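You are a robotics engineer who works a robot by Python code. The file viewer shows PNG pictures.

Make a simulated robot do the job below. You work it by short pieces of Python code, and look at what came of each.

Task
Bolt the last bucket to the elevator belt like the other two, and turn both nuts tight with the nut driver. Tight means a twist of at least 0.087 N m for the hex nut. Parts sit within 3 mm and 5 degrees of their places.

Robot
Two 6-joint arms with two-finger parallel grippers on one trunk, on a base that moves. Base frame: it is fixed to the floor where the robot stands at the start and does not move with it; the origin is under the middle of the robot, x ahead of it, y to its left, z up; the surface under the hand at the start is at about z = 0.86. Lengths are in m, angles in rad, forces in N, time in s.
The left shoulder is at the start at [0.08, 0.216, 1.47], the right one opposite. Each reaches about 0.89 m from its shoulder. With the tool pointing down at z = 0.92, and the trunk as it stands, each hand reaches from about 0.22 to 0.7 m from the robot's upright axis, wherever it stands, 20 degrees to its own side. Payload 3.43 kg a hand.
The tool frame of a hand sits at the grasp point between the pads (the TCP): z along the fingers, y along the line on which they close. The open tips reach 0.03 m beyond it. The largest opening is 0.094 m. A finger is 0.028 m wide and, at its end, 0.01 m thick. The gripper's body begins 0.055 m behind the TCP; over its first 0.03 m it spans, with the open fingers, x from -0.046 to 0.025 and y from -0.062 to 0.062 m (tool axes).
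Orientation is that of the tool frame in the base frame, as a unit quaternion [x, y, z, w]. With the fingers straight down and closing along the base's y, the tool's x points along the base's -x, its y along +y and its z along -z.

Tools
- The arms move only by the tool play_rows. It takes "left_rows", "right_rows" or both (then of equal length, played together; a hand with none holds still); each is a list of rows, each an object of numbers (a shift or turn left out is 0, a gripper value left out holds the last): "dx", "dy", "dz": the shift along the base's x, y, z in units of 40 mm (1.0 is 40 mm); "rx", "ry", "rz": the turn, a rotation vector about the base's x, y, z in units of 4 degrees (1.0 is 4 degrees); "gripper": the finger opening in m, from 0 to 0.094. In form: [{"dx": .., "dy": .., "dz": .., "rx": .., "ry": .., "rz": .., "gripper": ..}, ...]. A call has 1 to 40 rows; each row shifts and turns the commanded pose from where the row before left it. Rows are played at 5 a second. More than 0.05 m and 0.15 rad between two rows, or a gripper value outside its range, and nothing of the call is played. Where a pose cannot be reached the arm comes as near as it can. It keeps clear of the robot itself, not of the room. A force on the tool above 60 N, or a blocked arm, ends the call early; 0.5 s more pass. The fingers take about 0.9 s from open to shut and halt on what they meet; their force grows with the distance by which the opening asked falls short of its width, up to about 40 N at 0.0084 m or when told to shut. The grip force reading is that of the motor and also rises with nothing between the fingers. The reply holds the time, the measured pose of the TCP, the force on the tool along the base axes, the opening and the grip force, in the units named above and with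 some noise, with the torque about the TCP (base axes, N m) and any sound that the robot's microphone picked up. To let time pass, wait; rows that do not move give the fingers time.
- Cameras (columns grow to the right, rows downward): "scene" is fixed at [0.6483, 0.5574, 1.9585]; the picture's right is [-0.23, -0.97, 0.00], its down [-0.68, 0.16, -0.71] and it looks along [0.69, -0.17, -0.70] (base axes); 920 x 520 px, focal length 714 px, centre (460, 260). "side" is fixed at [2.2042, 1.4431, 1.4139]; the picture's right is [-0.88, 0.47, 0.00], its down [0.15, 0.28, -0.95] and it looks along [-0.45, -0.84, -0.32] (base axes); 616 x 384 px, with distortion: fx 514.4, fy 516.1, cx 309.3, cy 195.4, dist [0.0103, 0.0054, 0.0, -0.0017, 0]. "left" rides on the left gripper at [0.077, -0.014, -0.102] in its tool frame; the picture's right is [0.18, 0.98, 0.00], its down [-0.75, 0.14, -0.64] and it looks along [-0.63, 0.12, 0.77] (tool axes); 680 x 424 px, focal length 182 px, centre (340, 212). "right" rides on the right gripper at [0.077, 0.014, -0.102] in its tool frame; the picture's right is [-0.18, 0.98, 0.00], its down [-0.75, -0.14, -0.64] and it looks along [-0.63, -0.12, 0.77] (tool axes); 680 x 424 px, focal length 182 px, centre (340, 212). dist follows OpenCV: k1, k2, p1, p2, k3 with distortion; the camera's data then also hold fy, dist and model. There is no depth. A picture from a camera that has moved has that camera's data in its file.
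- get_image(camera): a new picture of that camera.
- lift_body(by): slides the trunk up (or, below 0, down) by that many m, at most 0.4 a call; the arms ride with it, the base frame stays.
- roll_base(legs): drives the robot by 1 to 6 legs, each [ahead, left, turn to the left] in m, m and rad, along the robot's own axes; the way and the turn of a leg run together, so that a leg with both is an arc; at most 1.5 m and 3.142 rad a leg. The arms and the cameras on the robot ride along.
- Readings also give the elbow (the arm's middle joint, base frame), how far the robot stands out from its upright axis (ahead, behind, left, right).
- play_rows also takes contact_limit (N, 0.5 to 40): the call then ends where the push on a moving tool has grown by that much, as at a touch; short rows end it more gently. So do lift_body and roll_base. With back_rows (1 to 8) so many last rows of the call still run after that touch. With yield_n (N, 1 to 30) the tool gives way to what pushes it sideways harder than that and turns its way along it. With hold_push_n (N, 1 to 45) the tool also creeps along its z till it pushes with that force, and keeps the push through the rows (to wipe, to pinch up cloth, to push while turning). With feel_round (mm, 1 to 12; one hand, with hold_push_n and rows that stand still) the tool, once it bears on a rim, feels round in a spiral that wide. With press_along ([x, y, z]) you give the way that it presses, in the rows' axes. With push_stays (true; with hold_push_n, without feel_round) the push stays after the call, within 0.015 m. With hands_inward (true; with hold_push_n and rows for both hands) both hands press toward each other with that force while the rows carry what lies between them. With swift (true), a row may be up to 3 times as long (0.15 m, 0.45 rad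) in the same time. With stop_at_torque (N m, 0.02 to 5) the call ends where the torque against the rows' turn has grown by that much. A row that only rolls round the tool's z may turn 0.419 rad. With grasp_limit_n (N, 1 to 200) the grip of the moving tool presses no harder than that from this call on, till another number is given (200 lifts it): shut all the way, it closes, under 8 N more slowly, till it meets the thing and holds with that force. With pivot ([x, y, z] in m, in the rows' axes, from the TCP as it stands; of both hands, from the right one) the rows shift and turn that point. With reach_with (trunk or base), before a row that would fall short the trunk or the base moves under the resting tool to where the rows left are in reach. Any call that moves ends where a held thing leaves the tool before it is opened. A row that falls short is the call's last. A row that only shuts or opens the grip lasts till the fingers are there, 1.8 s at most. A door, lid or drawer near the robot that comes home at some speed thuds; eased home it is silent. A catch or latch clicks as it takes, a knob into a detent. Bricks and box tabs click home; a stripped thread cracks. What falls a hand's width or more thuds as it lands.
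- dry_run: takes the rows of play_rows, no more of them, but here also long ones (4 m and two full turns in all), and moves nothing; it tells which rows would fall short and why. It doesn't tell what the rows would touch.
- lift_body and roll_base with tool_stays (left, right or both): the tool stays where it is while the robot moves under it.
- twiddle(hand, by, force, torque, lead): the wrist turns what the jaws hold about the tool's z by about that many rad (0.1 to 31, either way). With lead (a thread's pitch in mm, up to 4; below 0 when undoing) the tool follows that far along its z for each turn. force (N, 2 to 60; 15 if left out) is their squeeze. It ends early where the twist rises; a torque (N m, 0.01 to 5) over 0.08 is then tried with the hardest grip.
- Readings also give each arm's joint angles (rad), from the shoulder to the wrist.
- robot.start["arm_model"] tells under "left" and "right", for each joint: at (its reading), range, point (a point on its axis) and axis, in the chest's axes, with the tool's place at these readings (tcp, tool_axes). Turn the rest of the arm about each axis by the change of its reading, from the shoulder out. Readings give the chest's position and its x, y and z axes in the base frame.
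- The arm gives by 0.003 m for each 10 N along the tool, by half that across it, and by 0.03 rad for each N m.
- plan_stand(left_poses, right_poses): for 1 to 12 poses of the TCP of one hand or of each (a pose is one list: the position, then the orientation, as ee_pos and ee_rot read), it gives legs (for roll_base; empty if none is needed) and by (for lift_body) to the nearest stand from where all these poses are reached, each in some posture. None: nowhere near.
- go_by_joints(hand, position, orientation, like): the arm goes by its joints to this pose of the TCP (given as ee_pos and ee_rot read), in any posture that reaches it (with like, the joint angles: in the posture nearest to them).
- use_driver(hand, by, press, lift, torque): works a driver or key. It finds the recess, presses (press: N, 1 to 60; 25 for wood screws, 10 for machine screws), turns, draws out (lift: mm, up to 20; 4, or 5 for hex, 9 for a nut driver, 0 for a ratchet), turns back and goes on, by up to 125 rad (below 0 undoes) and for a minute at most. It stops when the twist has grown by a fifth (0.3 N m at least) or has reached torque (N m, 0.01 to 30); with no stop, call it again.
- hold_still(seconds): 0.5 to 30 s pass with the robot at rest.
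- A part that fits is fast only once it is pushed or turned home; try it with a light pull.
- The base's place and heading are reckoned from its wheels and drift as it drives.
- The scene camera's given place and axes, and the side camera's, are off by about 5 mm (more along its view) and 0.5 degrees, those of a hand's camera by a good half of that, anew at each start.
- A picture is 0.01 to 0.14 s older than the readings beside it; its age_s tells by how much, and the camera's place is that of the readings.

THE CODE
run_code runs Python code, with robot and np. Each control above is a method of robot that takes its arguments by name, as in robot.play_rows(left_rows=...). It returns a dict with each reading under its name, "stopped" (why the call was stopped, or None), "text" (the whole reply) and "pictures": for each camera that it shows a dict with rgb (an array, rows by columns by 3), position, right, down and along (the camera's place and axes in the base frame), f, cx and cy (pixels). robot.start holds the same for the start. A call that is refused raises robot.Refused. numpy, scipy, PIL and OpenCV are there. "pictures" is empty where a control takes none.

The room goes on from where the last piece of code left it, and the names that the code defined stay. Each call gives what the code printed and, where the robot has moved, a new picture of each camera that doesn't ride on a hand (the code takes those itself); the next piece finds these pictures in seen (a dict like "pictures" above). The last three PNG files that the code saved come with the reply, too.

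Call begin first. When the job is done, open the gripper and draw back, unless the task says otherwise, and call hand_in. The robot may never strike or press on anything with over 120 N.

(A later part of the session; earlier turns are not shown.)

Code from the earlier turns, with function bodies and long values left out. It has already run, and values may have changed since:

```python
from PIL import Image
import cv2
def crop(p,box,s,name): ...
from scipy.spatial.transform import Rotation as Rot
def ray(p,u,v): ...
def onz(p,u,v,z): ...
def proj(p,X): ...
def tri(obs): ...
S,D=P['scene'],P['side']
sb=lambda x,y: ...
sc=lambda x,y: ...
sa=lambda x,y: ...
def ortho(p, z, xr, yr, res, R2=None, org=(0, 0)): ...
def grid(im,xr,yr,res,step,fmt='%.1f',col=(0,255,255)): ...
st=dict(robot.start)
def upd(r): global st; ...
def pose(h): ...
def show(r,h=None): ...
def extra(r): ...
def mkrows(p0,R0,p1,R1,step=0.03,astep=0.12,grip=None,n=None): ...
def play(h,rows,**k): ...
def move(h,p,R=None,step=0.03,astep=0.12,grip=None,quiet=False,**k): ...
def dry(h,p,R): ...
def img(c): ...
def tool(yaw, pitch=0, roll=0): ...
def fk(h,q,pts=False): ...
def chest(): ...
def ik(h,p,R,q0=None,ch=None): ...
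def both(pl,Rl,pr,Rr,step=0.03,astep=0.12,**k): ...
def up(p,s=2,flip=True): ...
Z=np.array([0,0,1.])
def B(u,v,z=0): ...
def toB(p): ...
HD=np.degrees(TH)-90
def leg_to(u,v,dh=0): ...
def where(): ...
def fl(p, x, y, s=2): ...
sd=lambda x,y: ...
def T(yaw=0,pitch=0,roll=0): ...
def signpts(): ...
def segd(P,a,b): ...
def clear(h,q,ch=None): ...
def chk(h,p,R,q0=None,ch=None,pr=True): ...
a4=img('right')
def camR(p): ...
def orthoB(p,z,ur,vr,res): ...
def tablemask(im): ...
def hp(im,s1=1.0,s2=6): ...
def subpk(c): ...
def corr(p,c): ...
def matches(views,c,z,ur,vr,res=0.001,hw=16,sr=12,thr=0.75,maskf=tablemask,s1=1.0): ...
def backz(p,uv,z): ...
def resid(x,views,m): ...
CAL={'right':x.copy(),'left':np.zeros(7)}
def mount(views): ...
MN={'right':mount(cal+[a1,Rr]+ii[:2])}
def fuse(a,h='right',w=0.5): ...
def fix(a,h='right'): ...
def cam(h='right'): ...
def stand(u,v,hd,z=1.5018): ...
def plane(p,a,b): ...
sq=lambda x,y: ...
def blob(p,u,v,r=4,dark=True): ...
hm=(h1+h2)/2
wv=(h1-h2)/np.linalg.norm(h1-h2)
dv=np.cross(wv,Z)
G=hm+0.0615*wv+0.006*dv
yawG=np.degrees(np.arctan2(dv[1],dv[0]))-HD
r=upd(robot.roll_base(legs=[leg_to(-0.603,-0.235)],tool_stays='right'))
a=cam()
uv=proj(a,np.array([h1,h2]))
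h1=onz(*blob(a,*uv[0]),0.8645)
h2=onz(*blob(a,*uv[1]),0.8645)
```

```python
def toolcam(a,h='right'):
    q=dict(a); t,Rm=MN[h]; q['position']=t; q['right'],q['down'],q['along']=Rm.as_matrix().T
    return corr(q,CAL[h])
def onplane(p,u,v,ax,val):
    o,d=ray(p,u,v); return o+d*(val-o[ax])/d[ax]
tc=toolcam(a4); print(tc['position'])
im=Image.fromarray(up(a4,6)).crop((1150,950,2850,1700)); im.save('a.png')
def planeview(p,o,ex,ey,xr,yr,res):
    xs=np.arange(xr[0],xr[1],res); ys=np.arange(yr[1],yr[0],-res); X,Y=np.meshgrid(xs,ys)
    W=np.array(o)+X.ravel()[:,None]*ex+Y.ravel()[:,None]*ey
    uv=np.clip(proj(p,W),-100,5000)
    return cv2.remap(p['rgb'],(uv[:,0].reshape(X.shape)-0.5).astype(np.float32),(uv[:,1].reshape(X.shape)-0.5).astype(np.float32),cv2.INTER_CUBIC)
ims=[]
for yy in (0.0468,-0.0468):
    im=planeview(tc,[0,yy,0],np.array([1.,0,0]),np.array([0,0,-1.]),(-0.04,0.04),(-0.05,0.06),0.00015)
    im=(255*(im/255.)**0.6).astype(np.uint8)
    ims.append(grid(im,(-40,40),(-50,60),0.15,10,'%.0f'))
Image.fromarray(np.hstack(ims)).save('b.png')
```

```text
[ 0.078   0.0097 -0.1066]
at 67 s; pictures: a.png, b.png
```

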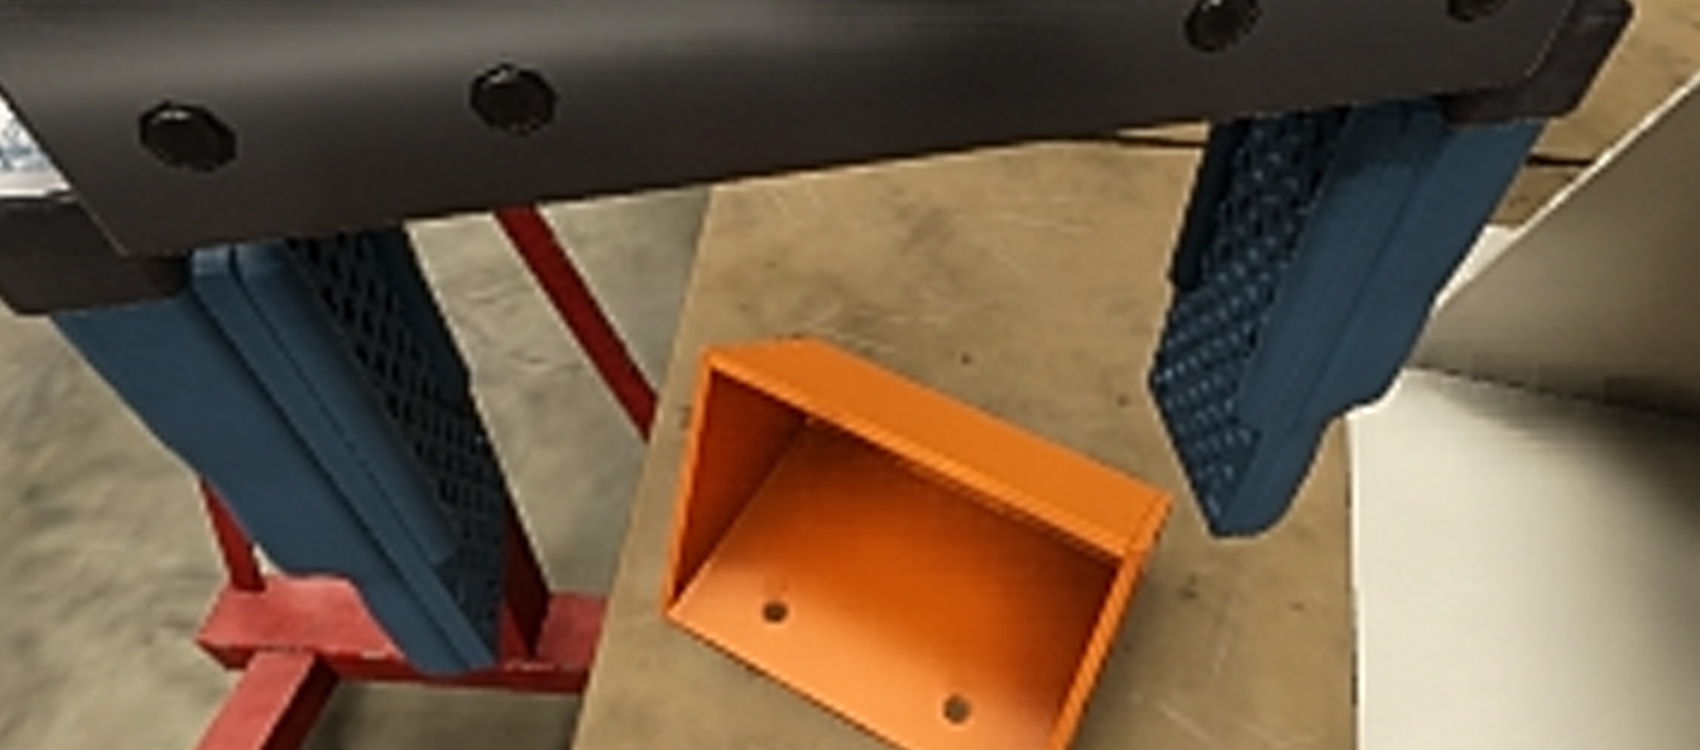

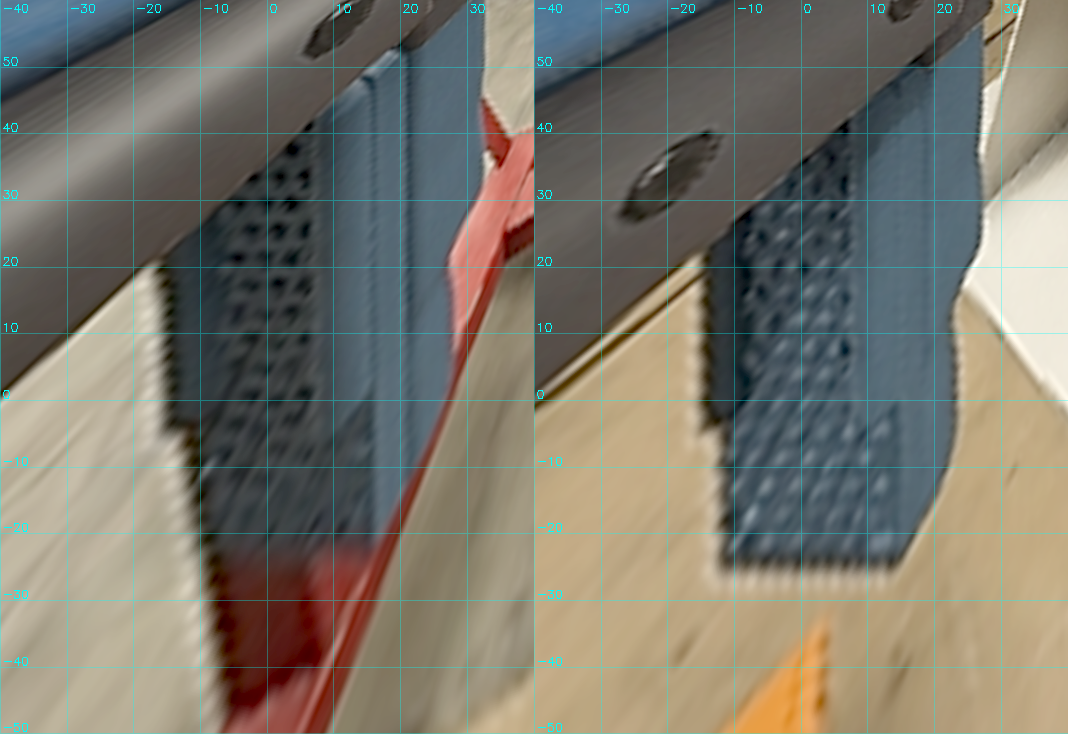

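```python
def bucketgrasp(a):
    global h1,h2,hm,wv,dv,G,yawG
    uv=proj(a,np.array([h1,h2]))
    h1=onz(*blob(a,*uv[0],r=5),0.8645);h2=onz(*blob(a,*uv[1],r=5),0.8645)
    hm=(h1+h2)/2; wv=(h1-h2)/np.linalg.norm(h1-h2); dv=np.cross(wv,Z); G=hm+0.0615*wv+0.004*dv; G[2]=0.904
    yawG=np.degrees(np.arctan2(dv[1],dv[0]))-HD; print(toB(h1),toB(h2),np.linalg.norm(h1-h2),'G',toB(G),yawG)
bucketgrasp(a)
r=move('right',np.r_[G[:2],0.99],T(yawG),step=0.015,grip=0.03)
print(toB(st['right_elbow']),st['chest position'],clear('right',st['right_joint angles']))
a=cam(); bucketgrasp(a)
r=move('right',np.r_[G[:2],0.95],T(yawG),step=0.01,contact_limit=3)
print(toB(st['right_elbow']),st['chest position'],clear('right',st['right_joint angles']))
a=cam(); bucketgrasp(a)
Image.fromarray(up(a)).save('a.png'); crop(img('side'),(220,40,460,260),5,'b.png')
```

```text
[-0.5944  0.5142  0.8645] [-0.5681  0.4559  0.8645] 0.0639806282521458 G [-0.6102  0.5395  0.904 ] -114.27062823587872
t 68.5 stopped None
  right [ 1.561  -0.0377  0.9896] [ 0.998  0.067 -0.001 -0.001] F [0.1, 0.4, 0.5] T [0.01, -0.01, 0.04] op 0.0304 gf 0.0 q [1.035, 0.579, 0.0, 1.035, 0.0, -1.616, 2.037]
  >> right joints allow a turn about the tool's z of: [0.873, -5.061]
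[-0.6248  0.2215  1.2219] [1.1604, 0.6248, 1.5019] {'upper': np.float64(0.053196193001285016), 'fore': np.float64(0.03578836783855534), 'hand': np.float64(0.1788782116973362), 'cam': np.float64(0.23431167498823366), 'tip': np.float64(0.1957251073109169)}
[-0.5875  0.5254  0.8645] [-0.5538  0.451   0.8645] 0.08163717647629912 G [-0.5996  0.5426  0.904 ] -114.3113496511628
t 70.8 stopped None
  right [ 1.5745 -0.0363  0.9517] [ 0.998  0.061 -0.001 -0.001] F [1.4, -0.4, 0.5] T [-0.01, 0.0, 0.02] op 0.0304 gf 0.1 q [1.016, 0.623, 0.0, 0.836, -0.002, -1.459, 2.066]
  >> right joints allow a turn about the tool's z of: [0.873, -5.061]
[-0.6194  0.2318  1.2275] [1.1603, 0.6252, 1.5019] {'upper': np.float64(0.056091740783892355), 'fore': np.float64(0.03563237518717649), 'hand': np.float64(0.18097838563584212), 'cam': np.float64(0.237340145109077), 'tip': np.float64(0.21195196314214426)}
[-0.5782  0.525   0.8645] [-0.5483  0.4478  0.8645] 0.0828765017293261 G [-0.5892  0.5423  0.904 ] -111.17341402669956
at 71 s; pictures: scene, side, a.png, b.png
```

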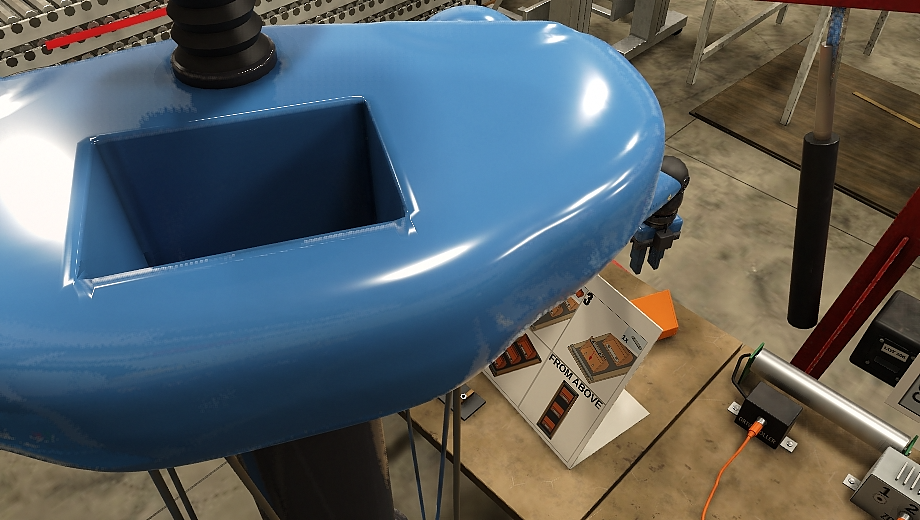

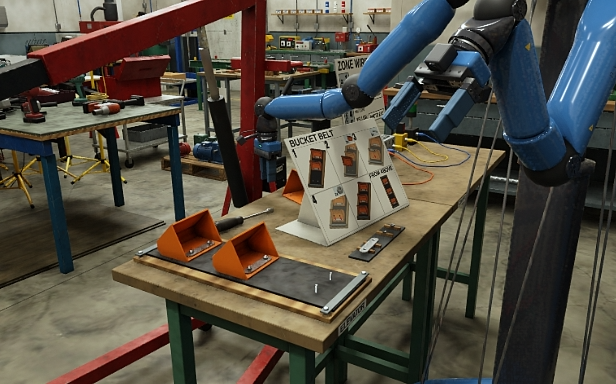

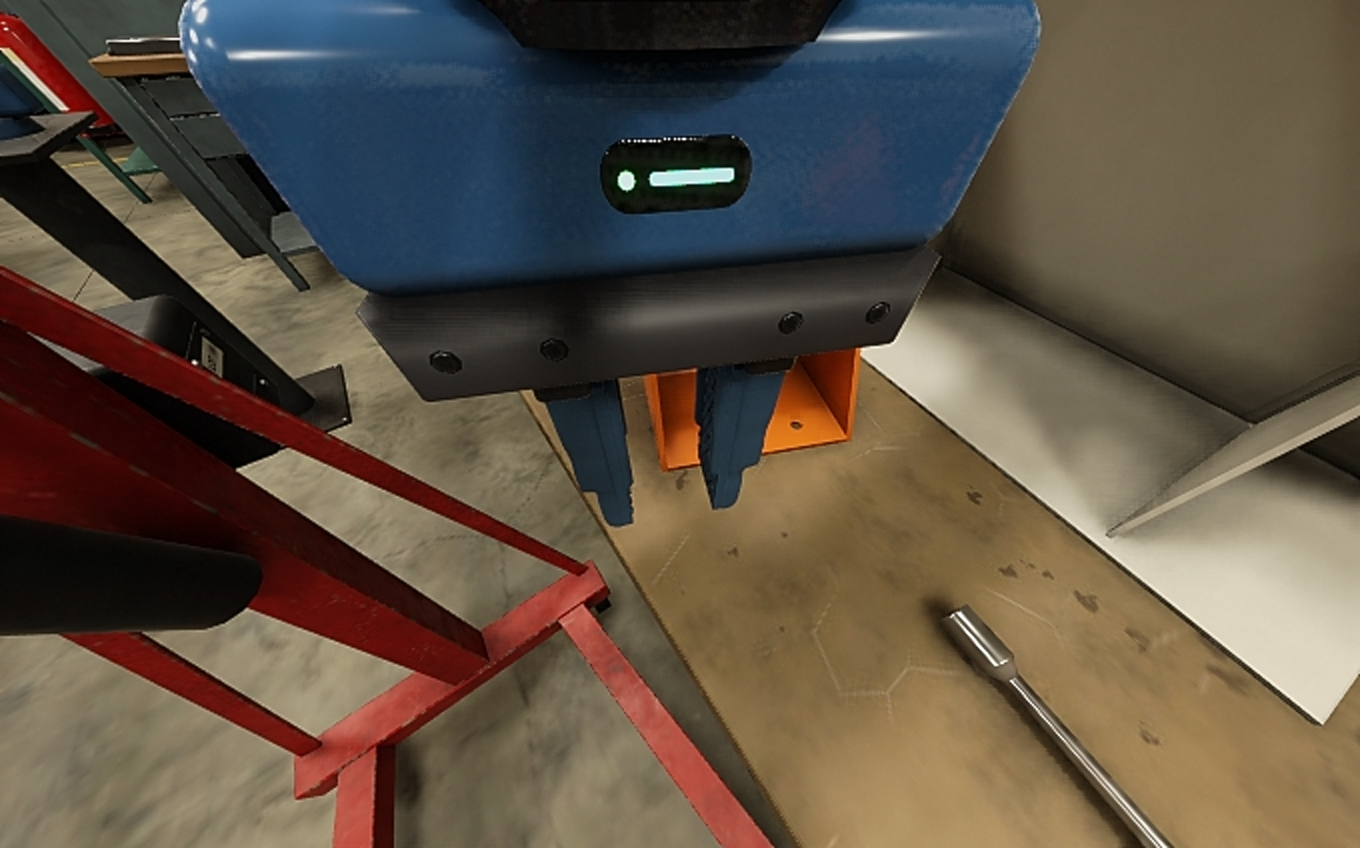

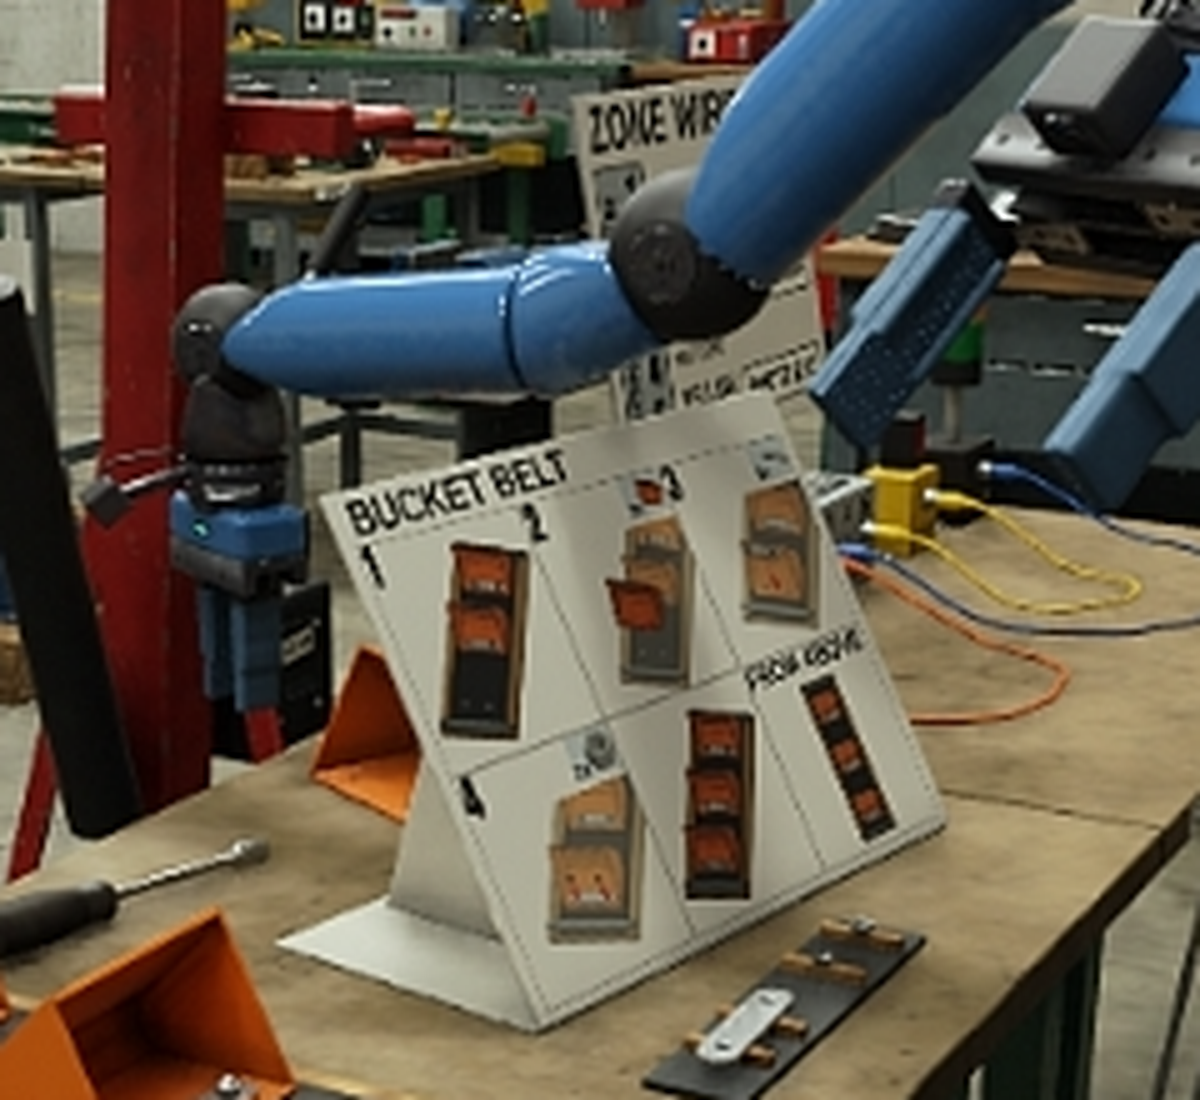

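```python
print(r['text'])
r=move('right',B(-0.63,0.52,1.04),T(yawG),step=0.02)
a=cam(); Image.fromarray(up(a)).save('a.png')
Image.fromarray(grid(orthoB(a,0.8645,(-0.85,-0.45),(0.33,0.6),0.0004),(0.45,0.85),(0.33,0.6),0.0004,0.02,'%.2f')).save('b.png')
```

```text
time: 70.8
left_ee_pos: [1.706, 0.8752, 1.2854]
left_ee_rot: [-0.028, 0.923, 0.011, 0.383]
left_wrist_force: [0.4, -0.2, -0.7]
left_wrist_torque: [0.0, 0.0, 0.0]
left_opening: 0.0941
left_gripper_force: 0.0
left_joint angles: [0.003, 0.326, 0.0, 2.318, 0.003, -1.857, -0.002]
left_elbow: [1.3786, 0.8554, 1.1707]
right_ee_pos: [1.5745, -0.0363, 0.9517]
right_ee_rot: [0.998, 0.061, -0.001, -0.001]
right_wrist_force: [1.4, -0.4, 0.5]
right_wrist_torque: [-0.01, 0.0, 0.02]
right_opening: 0.0304
right_gripper_force: 0.1
right_joint angles: [1.016, 0.623, 0.0, 0.836, -0.002, -1.459, 2.066]
right_elbow: [1.3932, 0.2186, 1.2275]
right joints allow a turn about the tool's z of: [0.873, -5.061]
trunk travel left (down, up): [-0.833, 0.007]
robot x, y, heading: [1.1607, 0.6263, 0.064]
stands out: [0.592, 0.401, 0.378, 0.738]
chest position: [1.1603, 0.6252, 1.5019]
chest axes: [[0.9981, 0.0624, -0.0002], [-0.0624, 0.9981, 0.0], [0.0002, 0.0, 1.0]]
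t 72.2 stopped None
  right [ 1.535  -0.0347  1.0405] [0.996 0.09  0.004 0.005] F [0.0, 0.1, -0.8] T [-0.01, 0.01, -0.01] op 0.0304 gf 0.1 q [1.075, 0.515, 0.0, 1.304, 0.003, -1.808, 1.95]
  >> right joints allow a turn about the tool's z of: [1.047, -4.887]
at 72 s; pictures: scene, side, a.png, b.png
```

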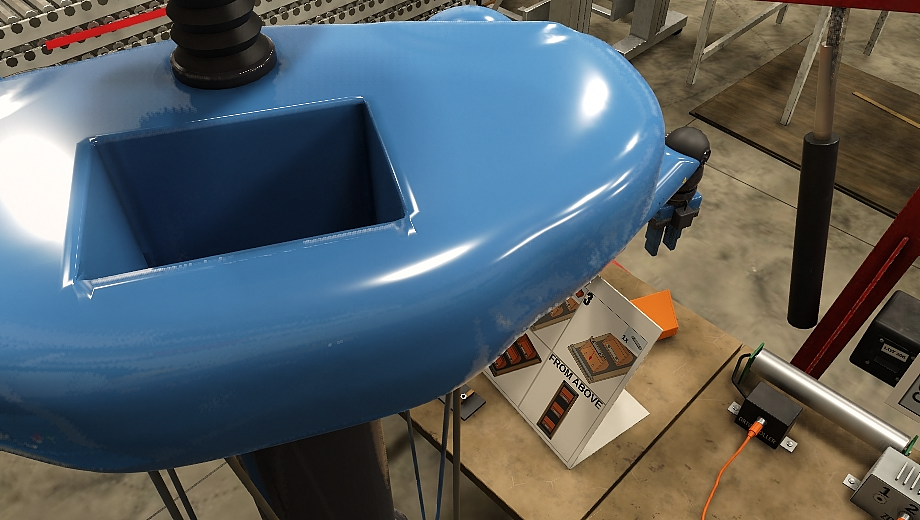

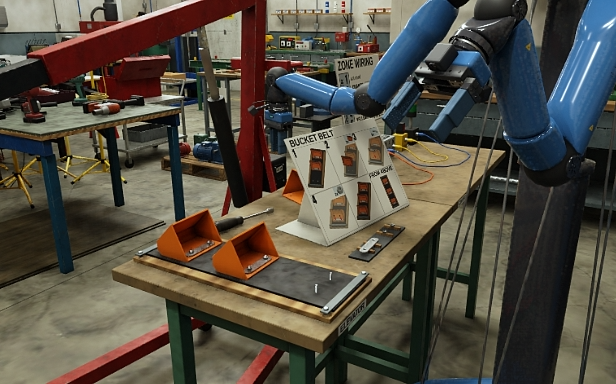

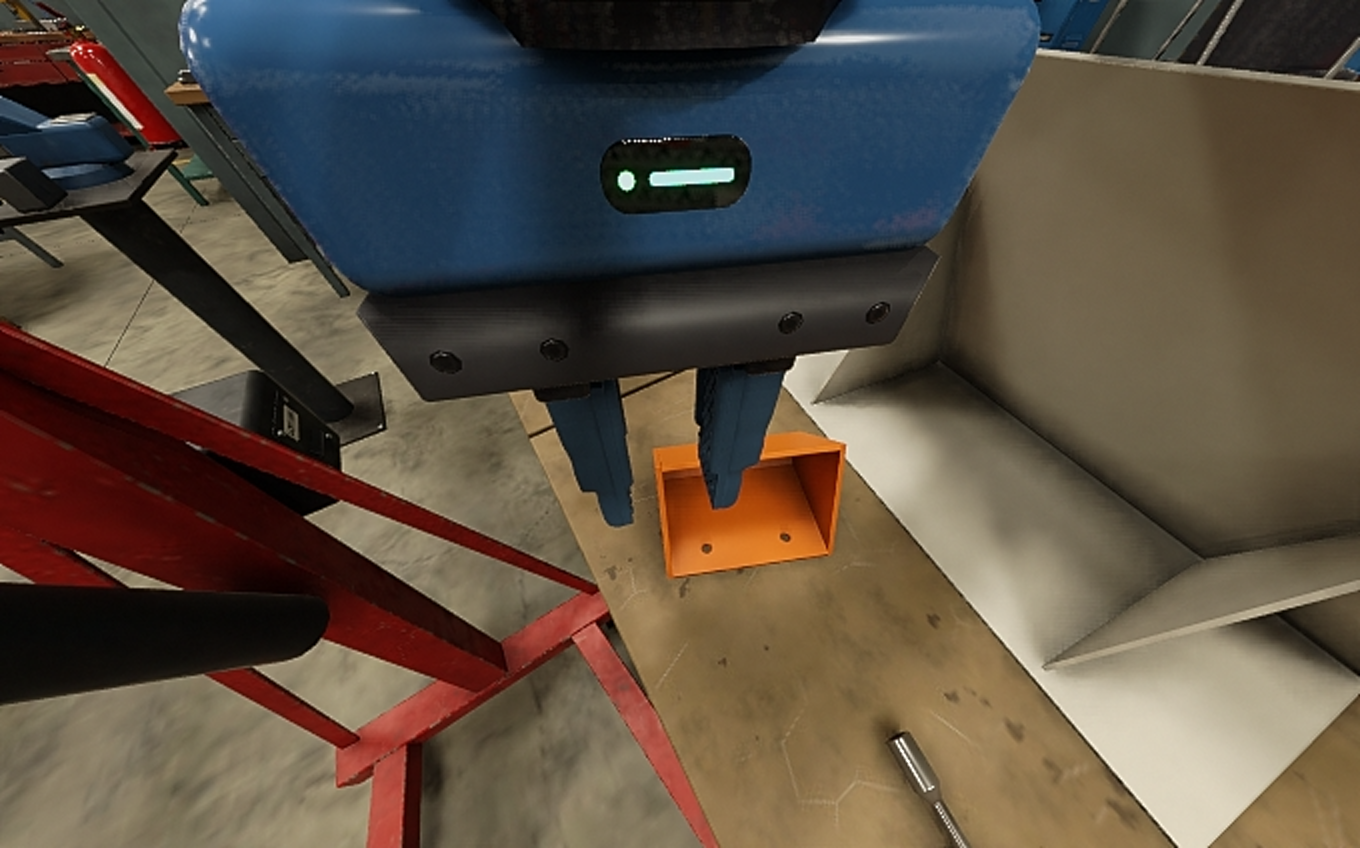

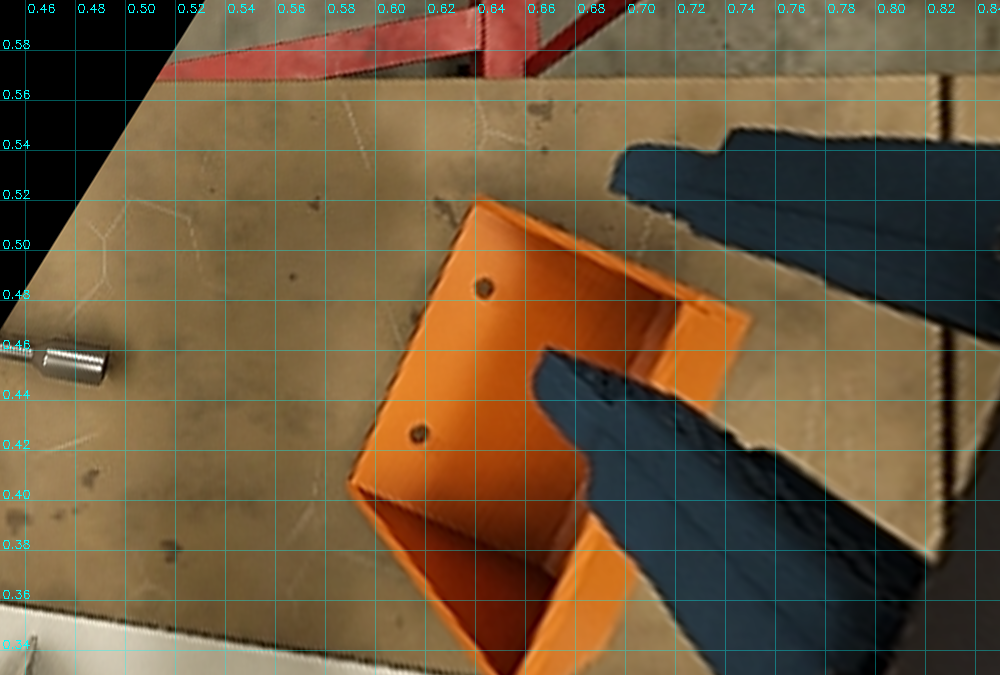

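```python
def bucketgrasp(a,uv=None):
    global h1,h2,hm,wv,dv,G,yawG
    if uv is None: uv=proj(a,np.array([h1,h2]))
    n1=onz(*blob(a,*uv[0],r=5),0.8645);n2=onz(*blob(a,*uv[1],r=5),0.8645)
    if abs(np.linalg.norm(n1-n2)-0.0638)>0.002: print('holes not found',toB(n1),toB(n2)); return False
    h1,h2=n1,n2
    hm=(h1+h2)/2; wv=(h1-h2)/np.linalg.norm(h1-h2); dv=np.cross(wv,Z); G=hm+0.0615*wv+0.004*dv; G[2]=0.904
    yawG=np.degrees(np.arctan2(dv[1],dv[0]))-HD; print(toB(h1),toB(h2),np.linalg.norm(h1-h2),'G',toB(G),yawG); return True
bucketgrasp(a,[fl(a,707,549)[1:],fl(a,785,537)[1:]])
for u in (-0.6,-0.66,-0.72):
  for v in (-0.237,-0.25,-0.26,-0.268):
    ch=stand(u,v,62); out=[]
    for z in (1.04,0.99,0.95,0.92,0.904):
        q,e,mg,c=chk('right',np.r_[G[:2],z],T(yawG),[1,0.7,0,0.6,0,-1.3,2],ch,pr=False); out.append(round(float(c['fore']),3))
    print(u,v,out,'q4',round(q[3],2),round(e,4))
```

```text
[-0.6437  0.4848  0.8645] [-0.6176  0.4264  0.8645] 0.06399372446267808 G [-0.6594  0.5101  0.904 ] -114.080893550296
-0.6 -0.237 [0.034, 0.019, 0.009, 0.004, 0.003] q4 0.83 0.0
-0.6 -0.25 [0.041, 0.026, 0.016, 0.012, 0.013] q4 0.72 0.0
-0.6 -0.26 [0.046, 0.031, 0.022, 0.02, 0.023] q4 0.62 0.0
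-0.6 -0.268 [0.05, 0.036, 0.028, 0.028, 0.034] q4 0.51 0.0
-0.66 -0.237 [0.034, 0.019, 0.009, 0.005, 0.004] q4 0.83 0.0
-0.66 -0.25 [0.04, 0.026, 0.017, 0.014, 0.015] q4 0.72 0.0
-0.66 -0.26 [0.045, 0.031, 0.023, 0.022, 0.025] q4 0.62 0.0
-0.66 -0.268 [0.05, 0.036, 0.029, 0.03, 0.037] q4 0.5 0.0
-0.72 -0.237 [0.036, 0.023, 0.015, 0.012, 0.012] q4 0.78 0.0
-0.72 -0.25 [0.043, 0.03, 0.023, 0.022, 0.024] q4 0.65 0.0
-0.72 -0.26 [0.049, 0.036, 0.03, 0.031, 0.037] q4 0.52 0.0
-0.72 -0.268 [0.054, 0.041, 0.036, 0.04, 0.055] q4 0.35 0.0
at 72 s; pictures: none, as the robot has not moved
```

```python
r=upd(robot.roll_base(legs=[leg_to(-0.66,-0.268)],tool_stays='right')); extra(r); where()
a=cam(); bucketgrasp(a)
r=move('right',np.r_[G[:2],1.0],T(yawG),step=0.015)
print(toB(st['right_elbow']),clear('right',st['right_joint angles']))
a=cam(); ok=bucketgrasp(a)
dry('right',G,T(yawG))
Image.fromarray(up(a)).save('a.png'); crop(img('side'),(220,40,460,260),5,'b.png')
```

```text
robot uv [-0.6587 -0.2664] rel heading 62.24 chest z 1.5039 [-0.833, 0.007]
[-0.6429  0.4838  0.8645] [-0.6166  0.4253  0.8645] 0.06414730586571743 G [-0.6586  0.509   0.904 ] -114.19440497712392
t 75.5 stopped None
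  right [ 1.5036 -0.039   0.9998] [0.998 0.064 0.    0.001] F [0.1, 0.0, 0.4] T [-0.05, 0.0, -0.01] op 0.0304 gf 0.1 q [1.025, 0.579, 0.0, 1.066, -0.002, -1.646, 2.053]
  >> right joints allow a turn about the tool's z of: [0.873, -5.061]
[-0.6802  0.1913  1.2189] {'upper': np.float64(0.06689767791408391), 'fore': np.float64(0.03682910616388513), 'hand': np.float64(0.1573978323403209), 'cam': np.float64(0.21328405514348556), 'tip': np.float64(0.17245600607116365)}
[-0.6431  0.4841  0.8645] [-0.6173  0.4258  0.8645] 0.06372537305237749 G [-0.6587  0.5096  0.904 ] -113.8373892840576
every row is in reach
at 75 s; pictures: scene, side, a.png, b.png
```

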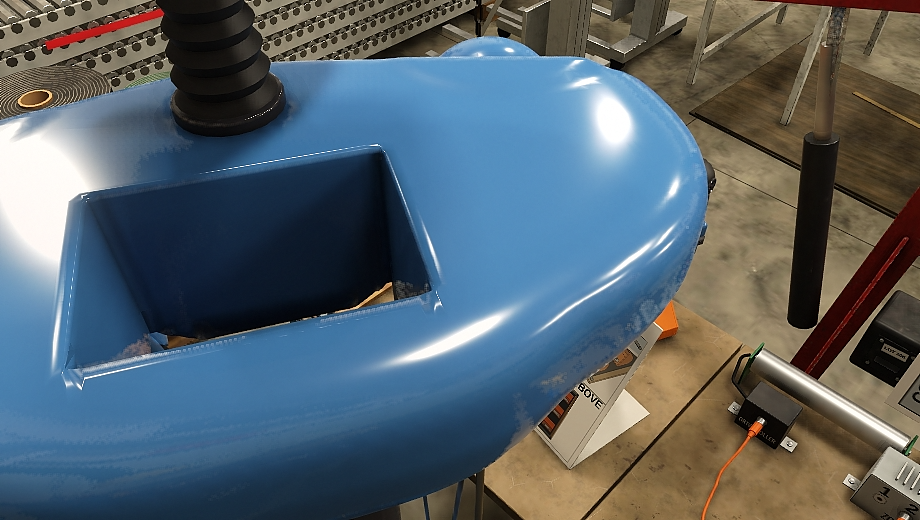

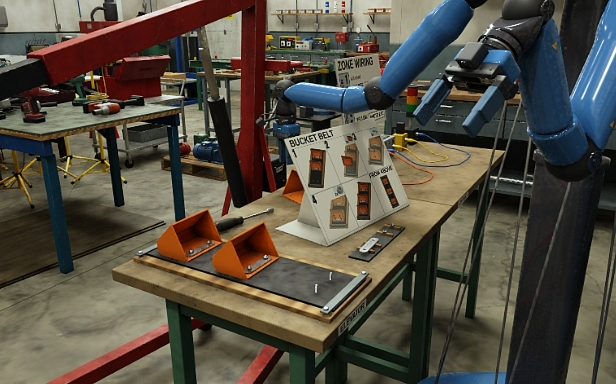

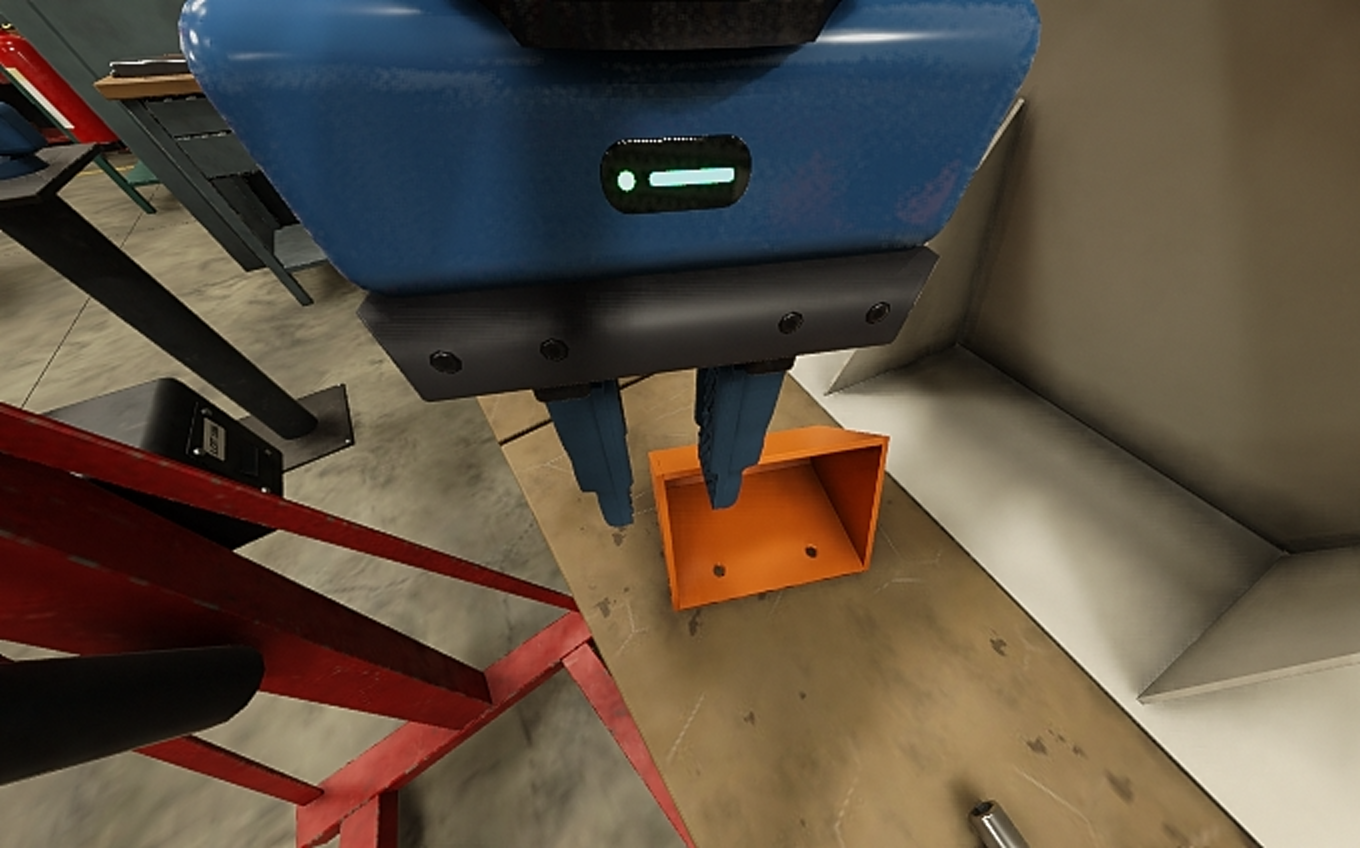

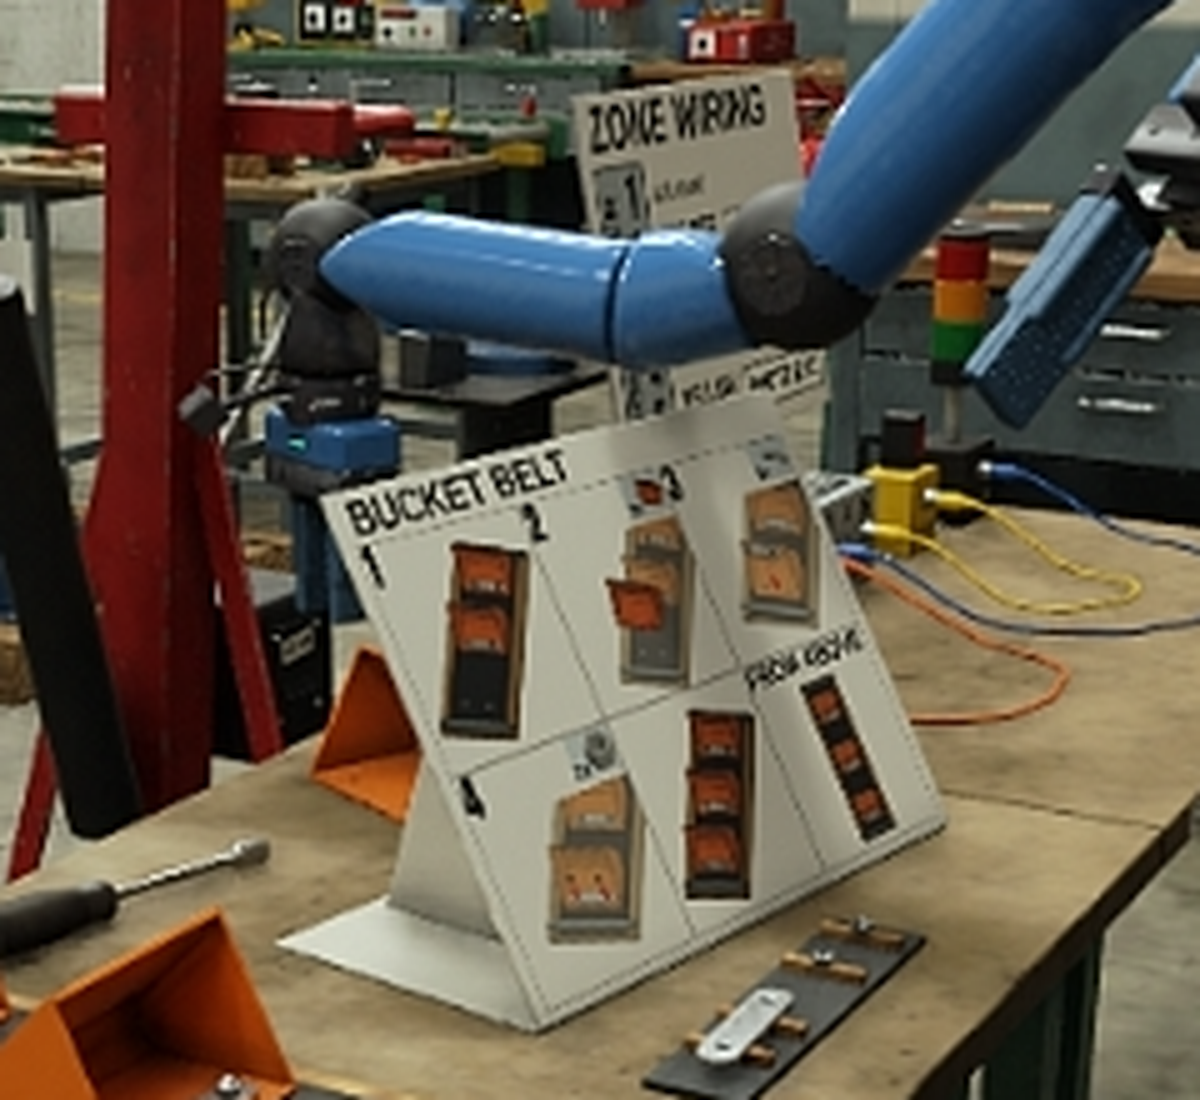

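```python
r=move('right',np.r_[G[:2],0.945],T(yawG),step=0.01,contact_limit=3)
a=cam(); ok=bucketgrasp(a); print(toB(st['right_elbow']),clear('right',st['right_joint angles'])['fore'])
Image.fromarray(up(a)).save('a.png')
if ok and not r['stopped']:
    r=move('right',G,T(yawG),step=0.008,contact_limit=3)
    print(toB(pose('right')[0]),toB(st['right_elbow']),clear('right',st['right_joint angles'])['fore'])
    a=cam(); Image.fromarray(up(a)).save('b.png'); crop(img('side'),(220,40,460,260),4,'c.png')
```

```text
t 78.1 stopped None
  right [ 1.5066 -0.0369  0.945 ] [ 0.998  0.068 -0.002  0.001] F [0.4, -0.1, 0.2] T [-0.01, 0.0, 0.02] op 0.0304 gf 0.0 q [1.021, 0.611, 0.0, 0.841, -0.002, -1.45, 2.047]
  >> right joints allow a turn about the tool's z of: [0.873, -5.061]
[-0.6421  0.4842  0.8645] [-0.6162  0.4257  0.8645] 0.06394268324989406 G [-0.6577  0.5096  0.904 ] -113.86846027741149
[-0.6762  0.2004  1.2254] 0.02643426111184277
t 80.2 stopped None
  right [ 1.5058 -0.0392  0.9051] [ 0.998  0.069  0.003 -0.001] F [-0.7, 0.2, 0.0] T [0.01, -0.01, 0.01] op 0.0304 gf 0.0 q [1.026, 0.705, 0.0, 0.531, 0.007, -1.236, 2.04]
  >> right joints allow a turn about the tool's z of: [0.873, -5.061]
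[-0.6586  0.5104  0.9051] [-0.6786  0.2225  1.2517] 0.034608294790871796
at 80 s; pictures: scene, side, a.png, b.png, c.png
```

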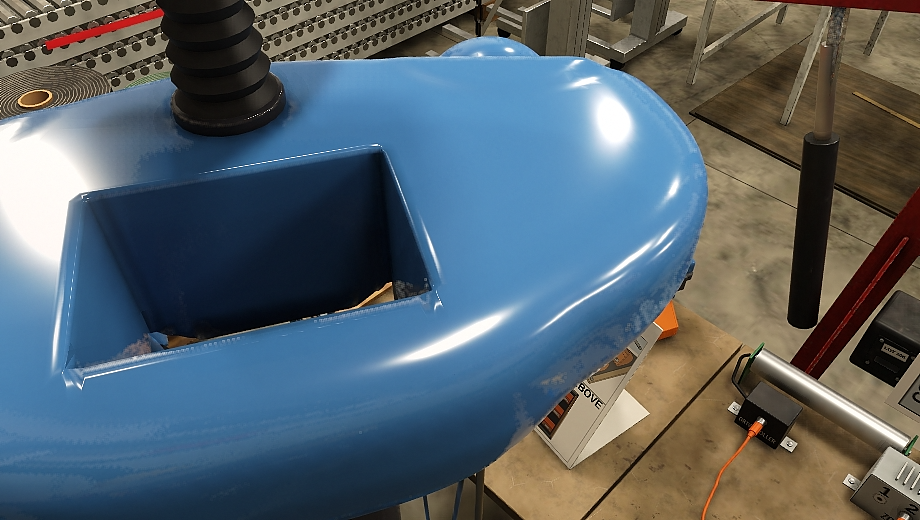

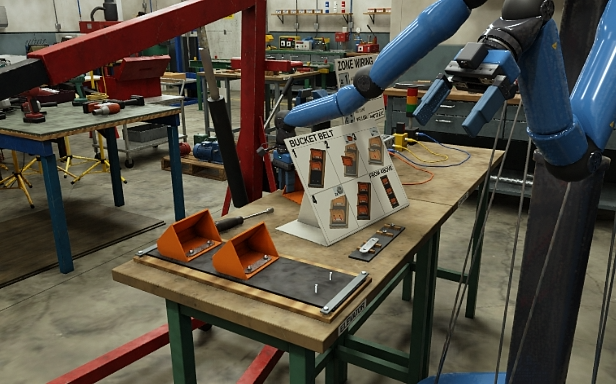

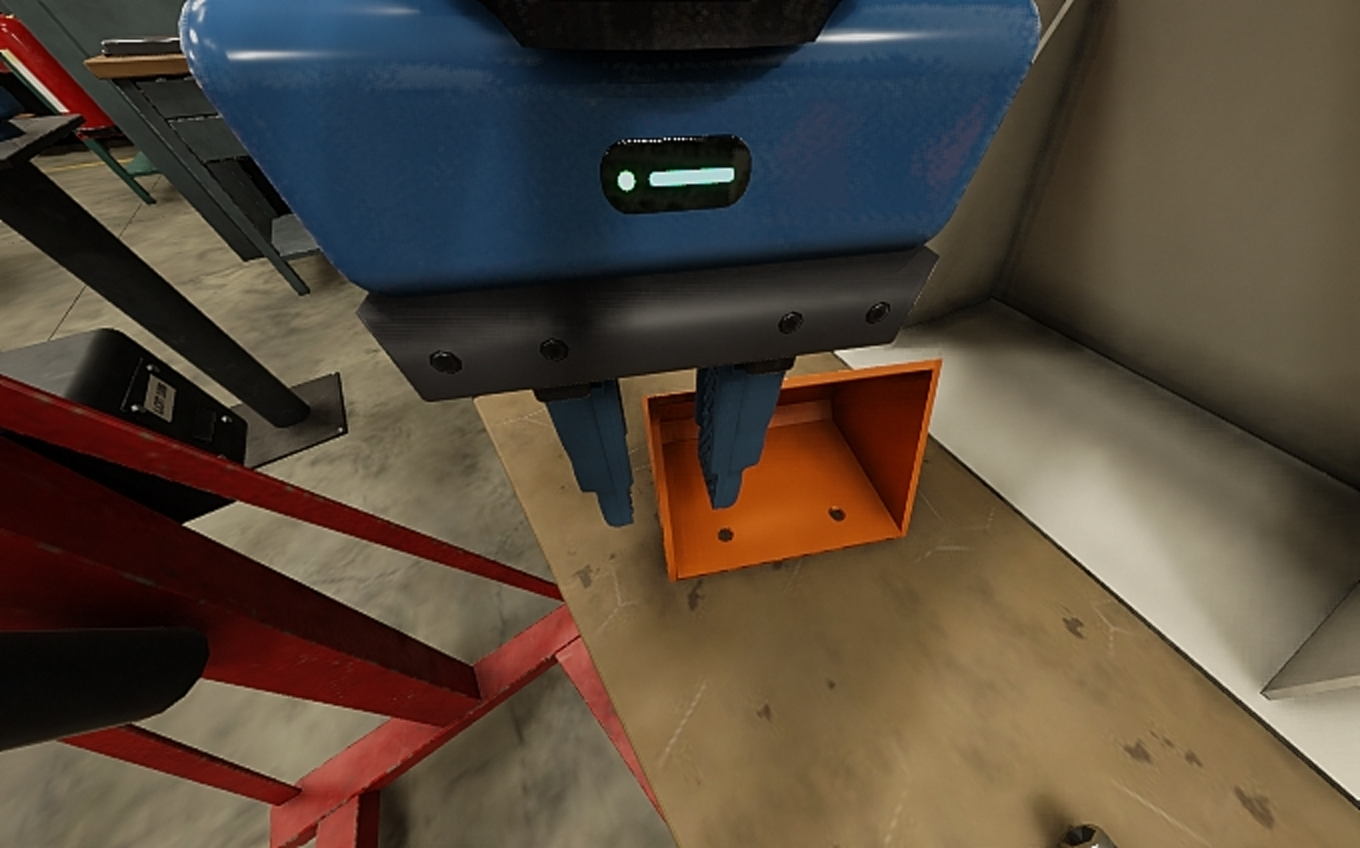

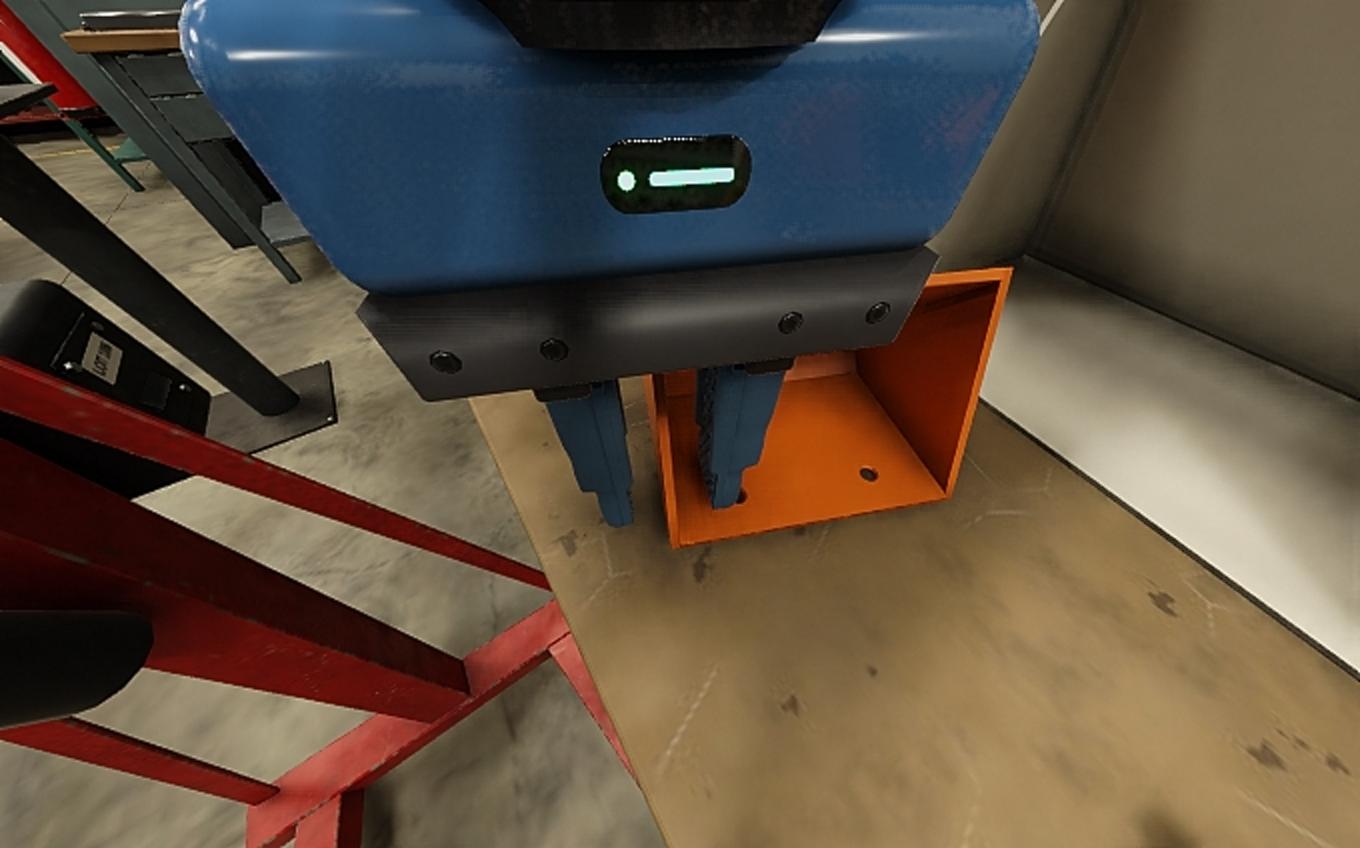

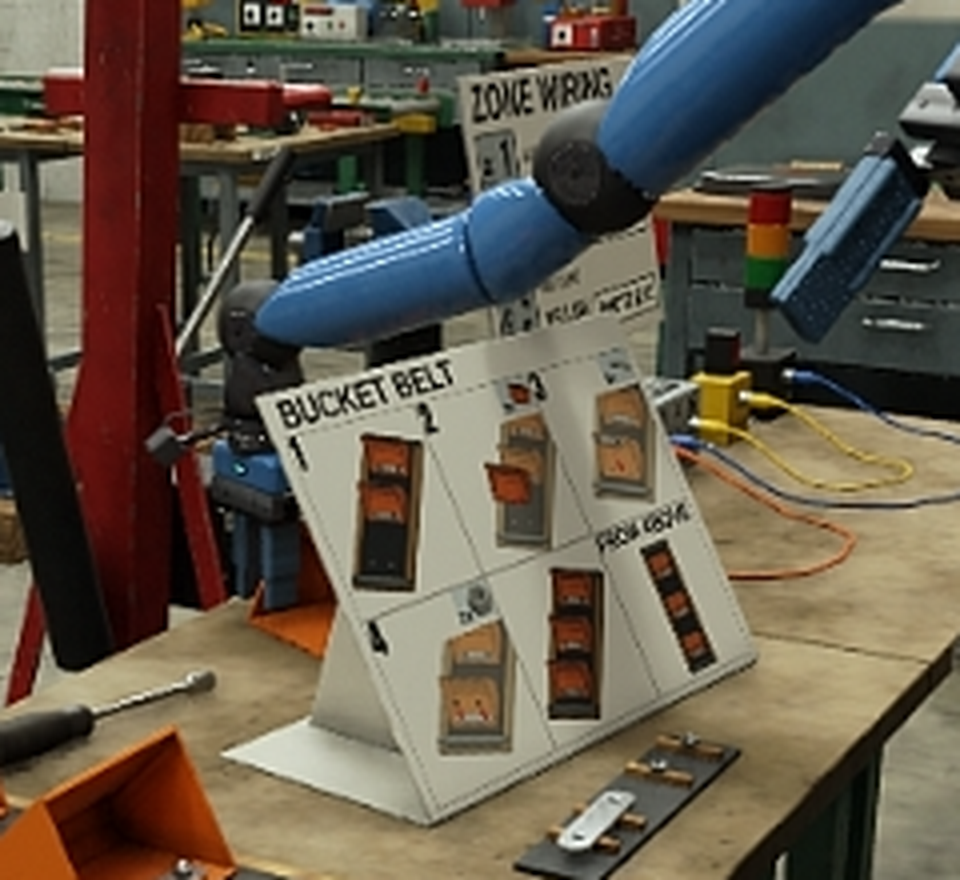

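```python
def grip(h,g,n=3,**k):
    r=play(h,[{'gripper':float(g)}]+[{}]*n,**k); show(r,h); extra(r); return r
def rel(h,d,n=None,step=0.01,w=None,quiet=False,tail=0,**k):
    d=np.array(d,float); n=n or max(1,int(np.ceil(np.linalg.norm(d)/step)))
    rows=mkrows(np.zeros(3),Rot.identity(),d,Rot.from_rotvec(w if w is not None else [0,0,0]),n=n)+[{}]*tail
    r=play(h,rows,**k)
    if not quiet or r['stopped']: show(r,h); extra(r)
    return r
grip('right',0.012,1); grip('right',0.0)
g0=cam()
rel('right',[0,0,0.03],step=0.006,tail=4)
g1=cam(); Image.fromarray(np.vstack([up(g0,3)[350:900,700:1700],up(g1,3)[350:900,700:1700]])).save('a.png')
```

```text
t 81.1 stopped None
  right [ 1.5057 -0.039   0.9052] [ 0.998  0.069  0.002 -0.001] F [0.3, -0.5, -1.1] T [-0.01, 0.0, -0.04] op 0.0122 gf 0.1 q [1.026, 0.703, 0.0, 0.532, 0.007, -1.237, 2.04]
  >> right joints allow a turn about the tool's z of: [0.873, -5.061]
t 82.3 stopped None
  right [ 1.5059 -0.0391  0.9049] [0.998 0.069 0.003 0.   ] F [0.4, -0.6, 0.9] T [-0.08, -0.05, -0.05] op 0.0078 gf 40.1 q [1.026, 0.702, 0.0, 0.536, 0.007, -1.237, 2.04]
  >> right joints allow a turn about the tool's z of: [0.873, -5.061]
t 84.2 stopped None
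  right [ 1.5066 -0.0396  0.9368] [0.998 0.069 0.003 0.   ] F [-0.1, -0.3, -1.2] T [-0.08, -0.08, 0.01] op 0.0078 gf 40.3 q [1.026, 0.63, 0.0, 0.773, 0.005, -1.403, 2.042]
  >> right joints allow a turn about the tool's z of: [0.873, -5.061]
at 84 s; pictures: scene, side, a.png
```

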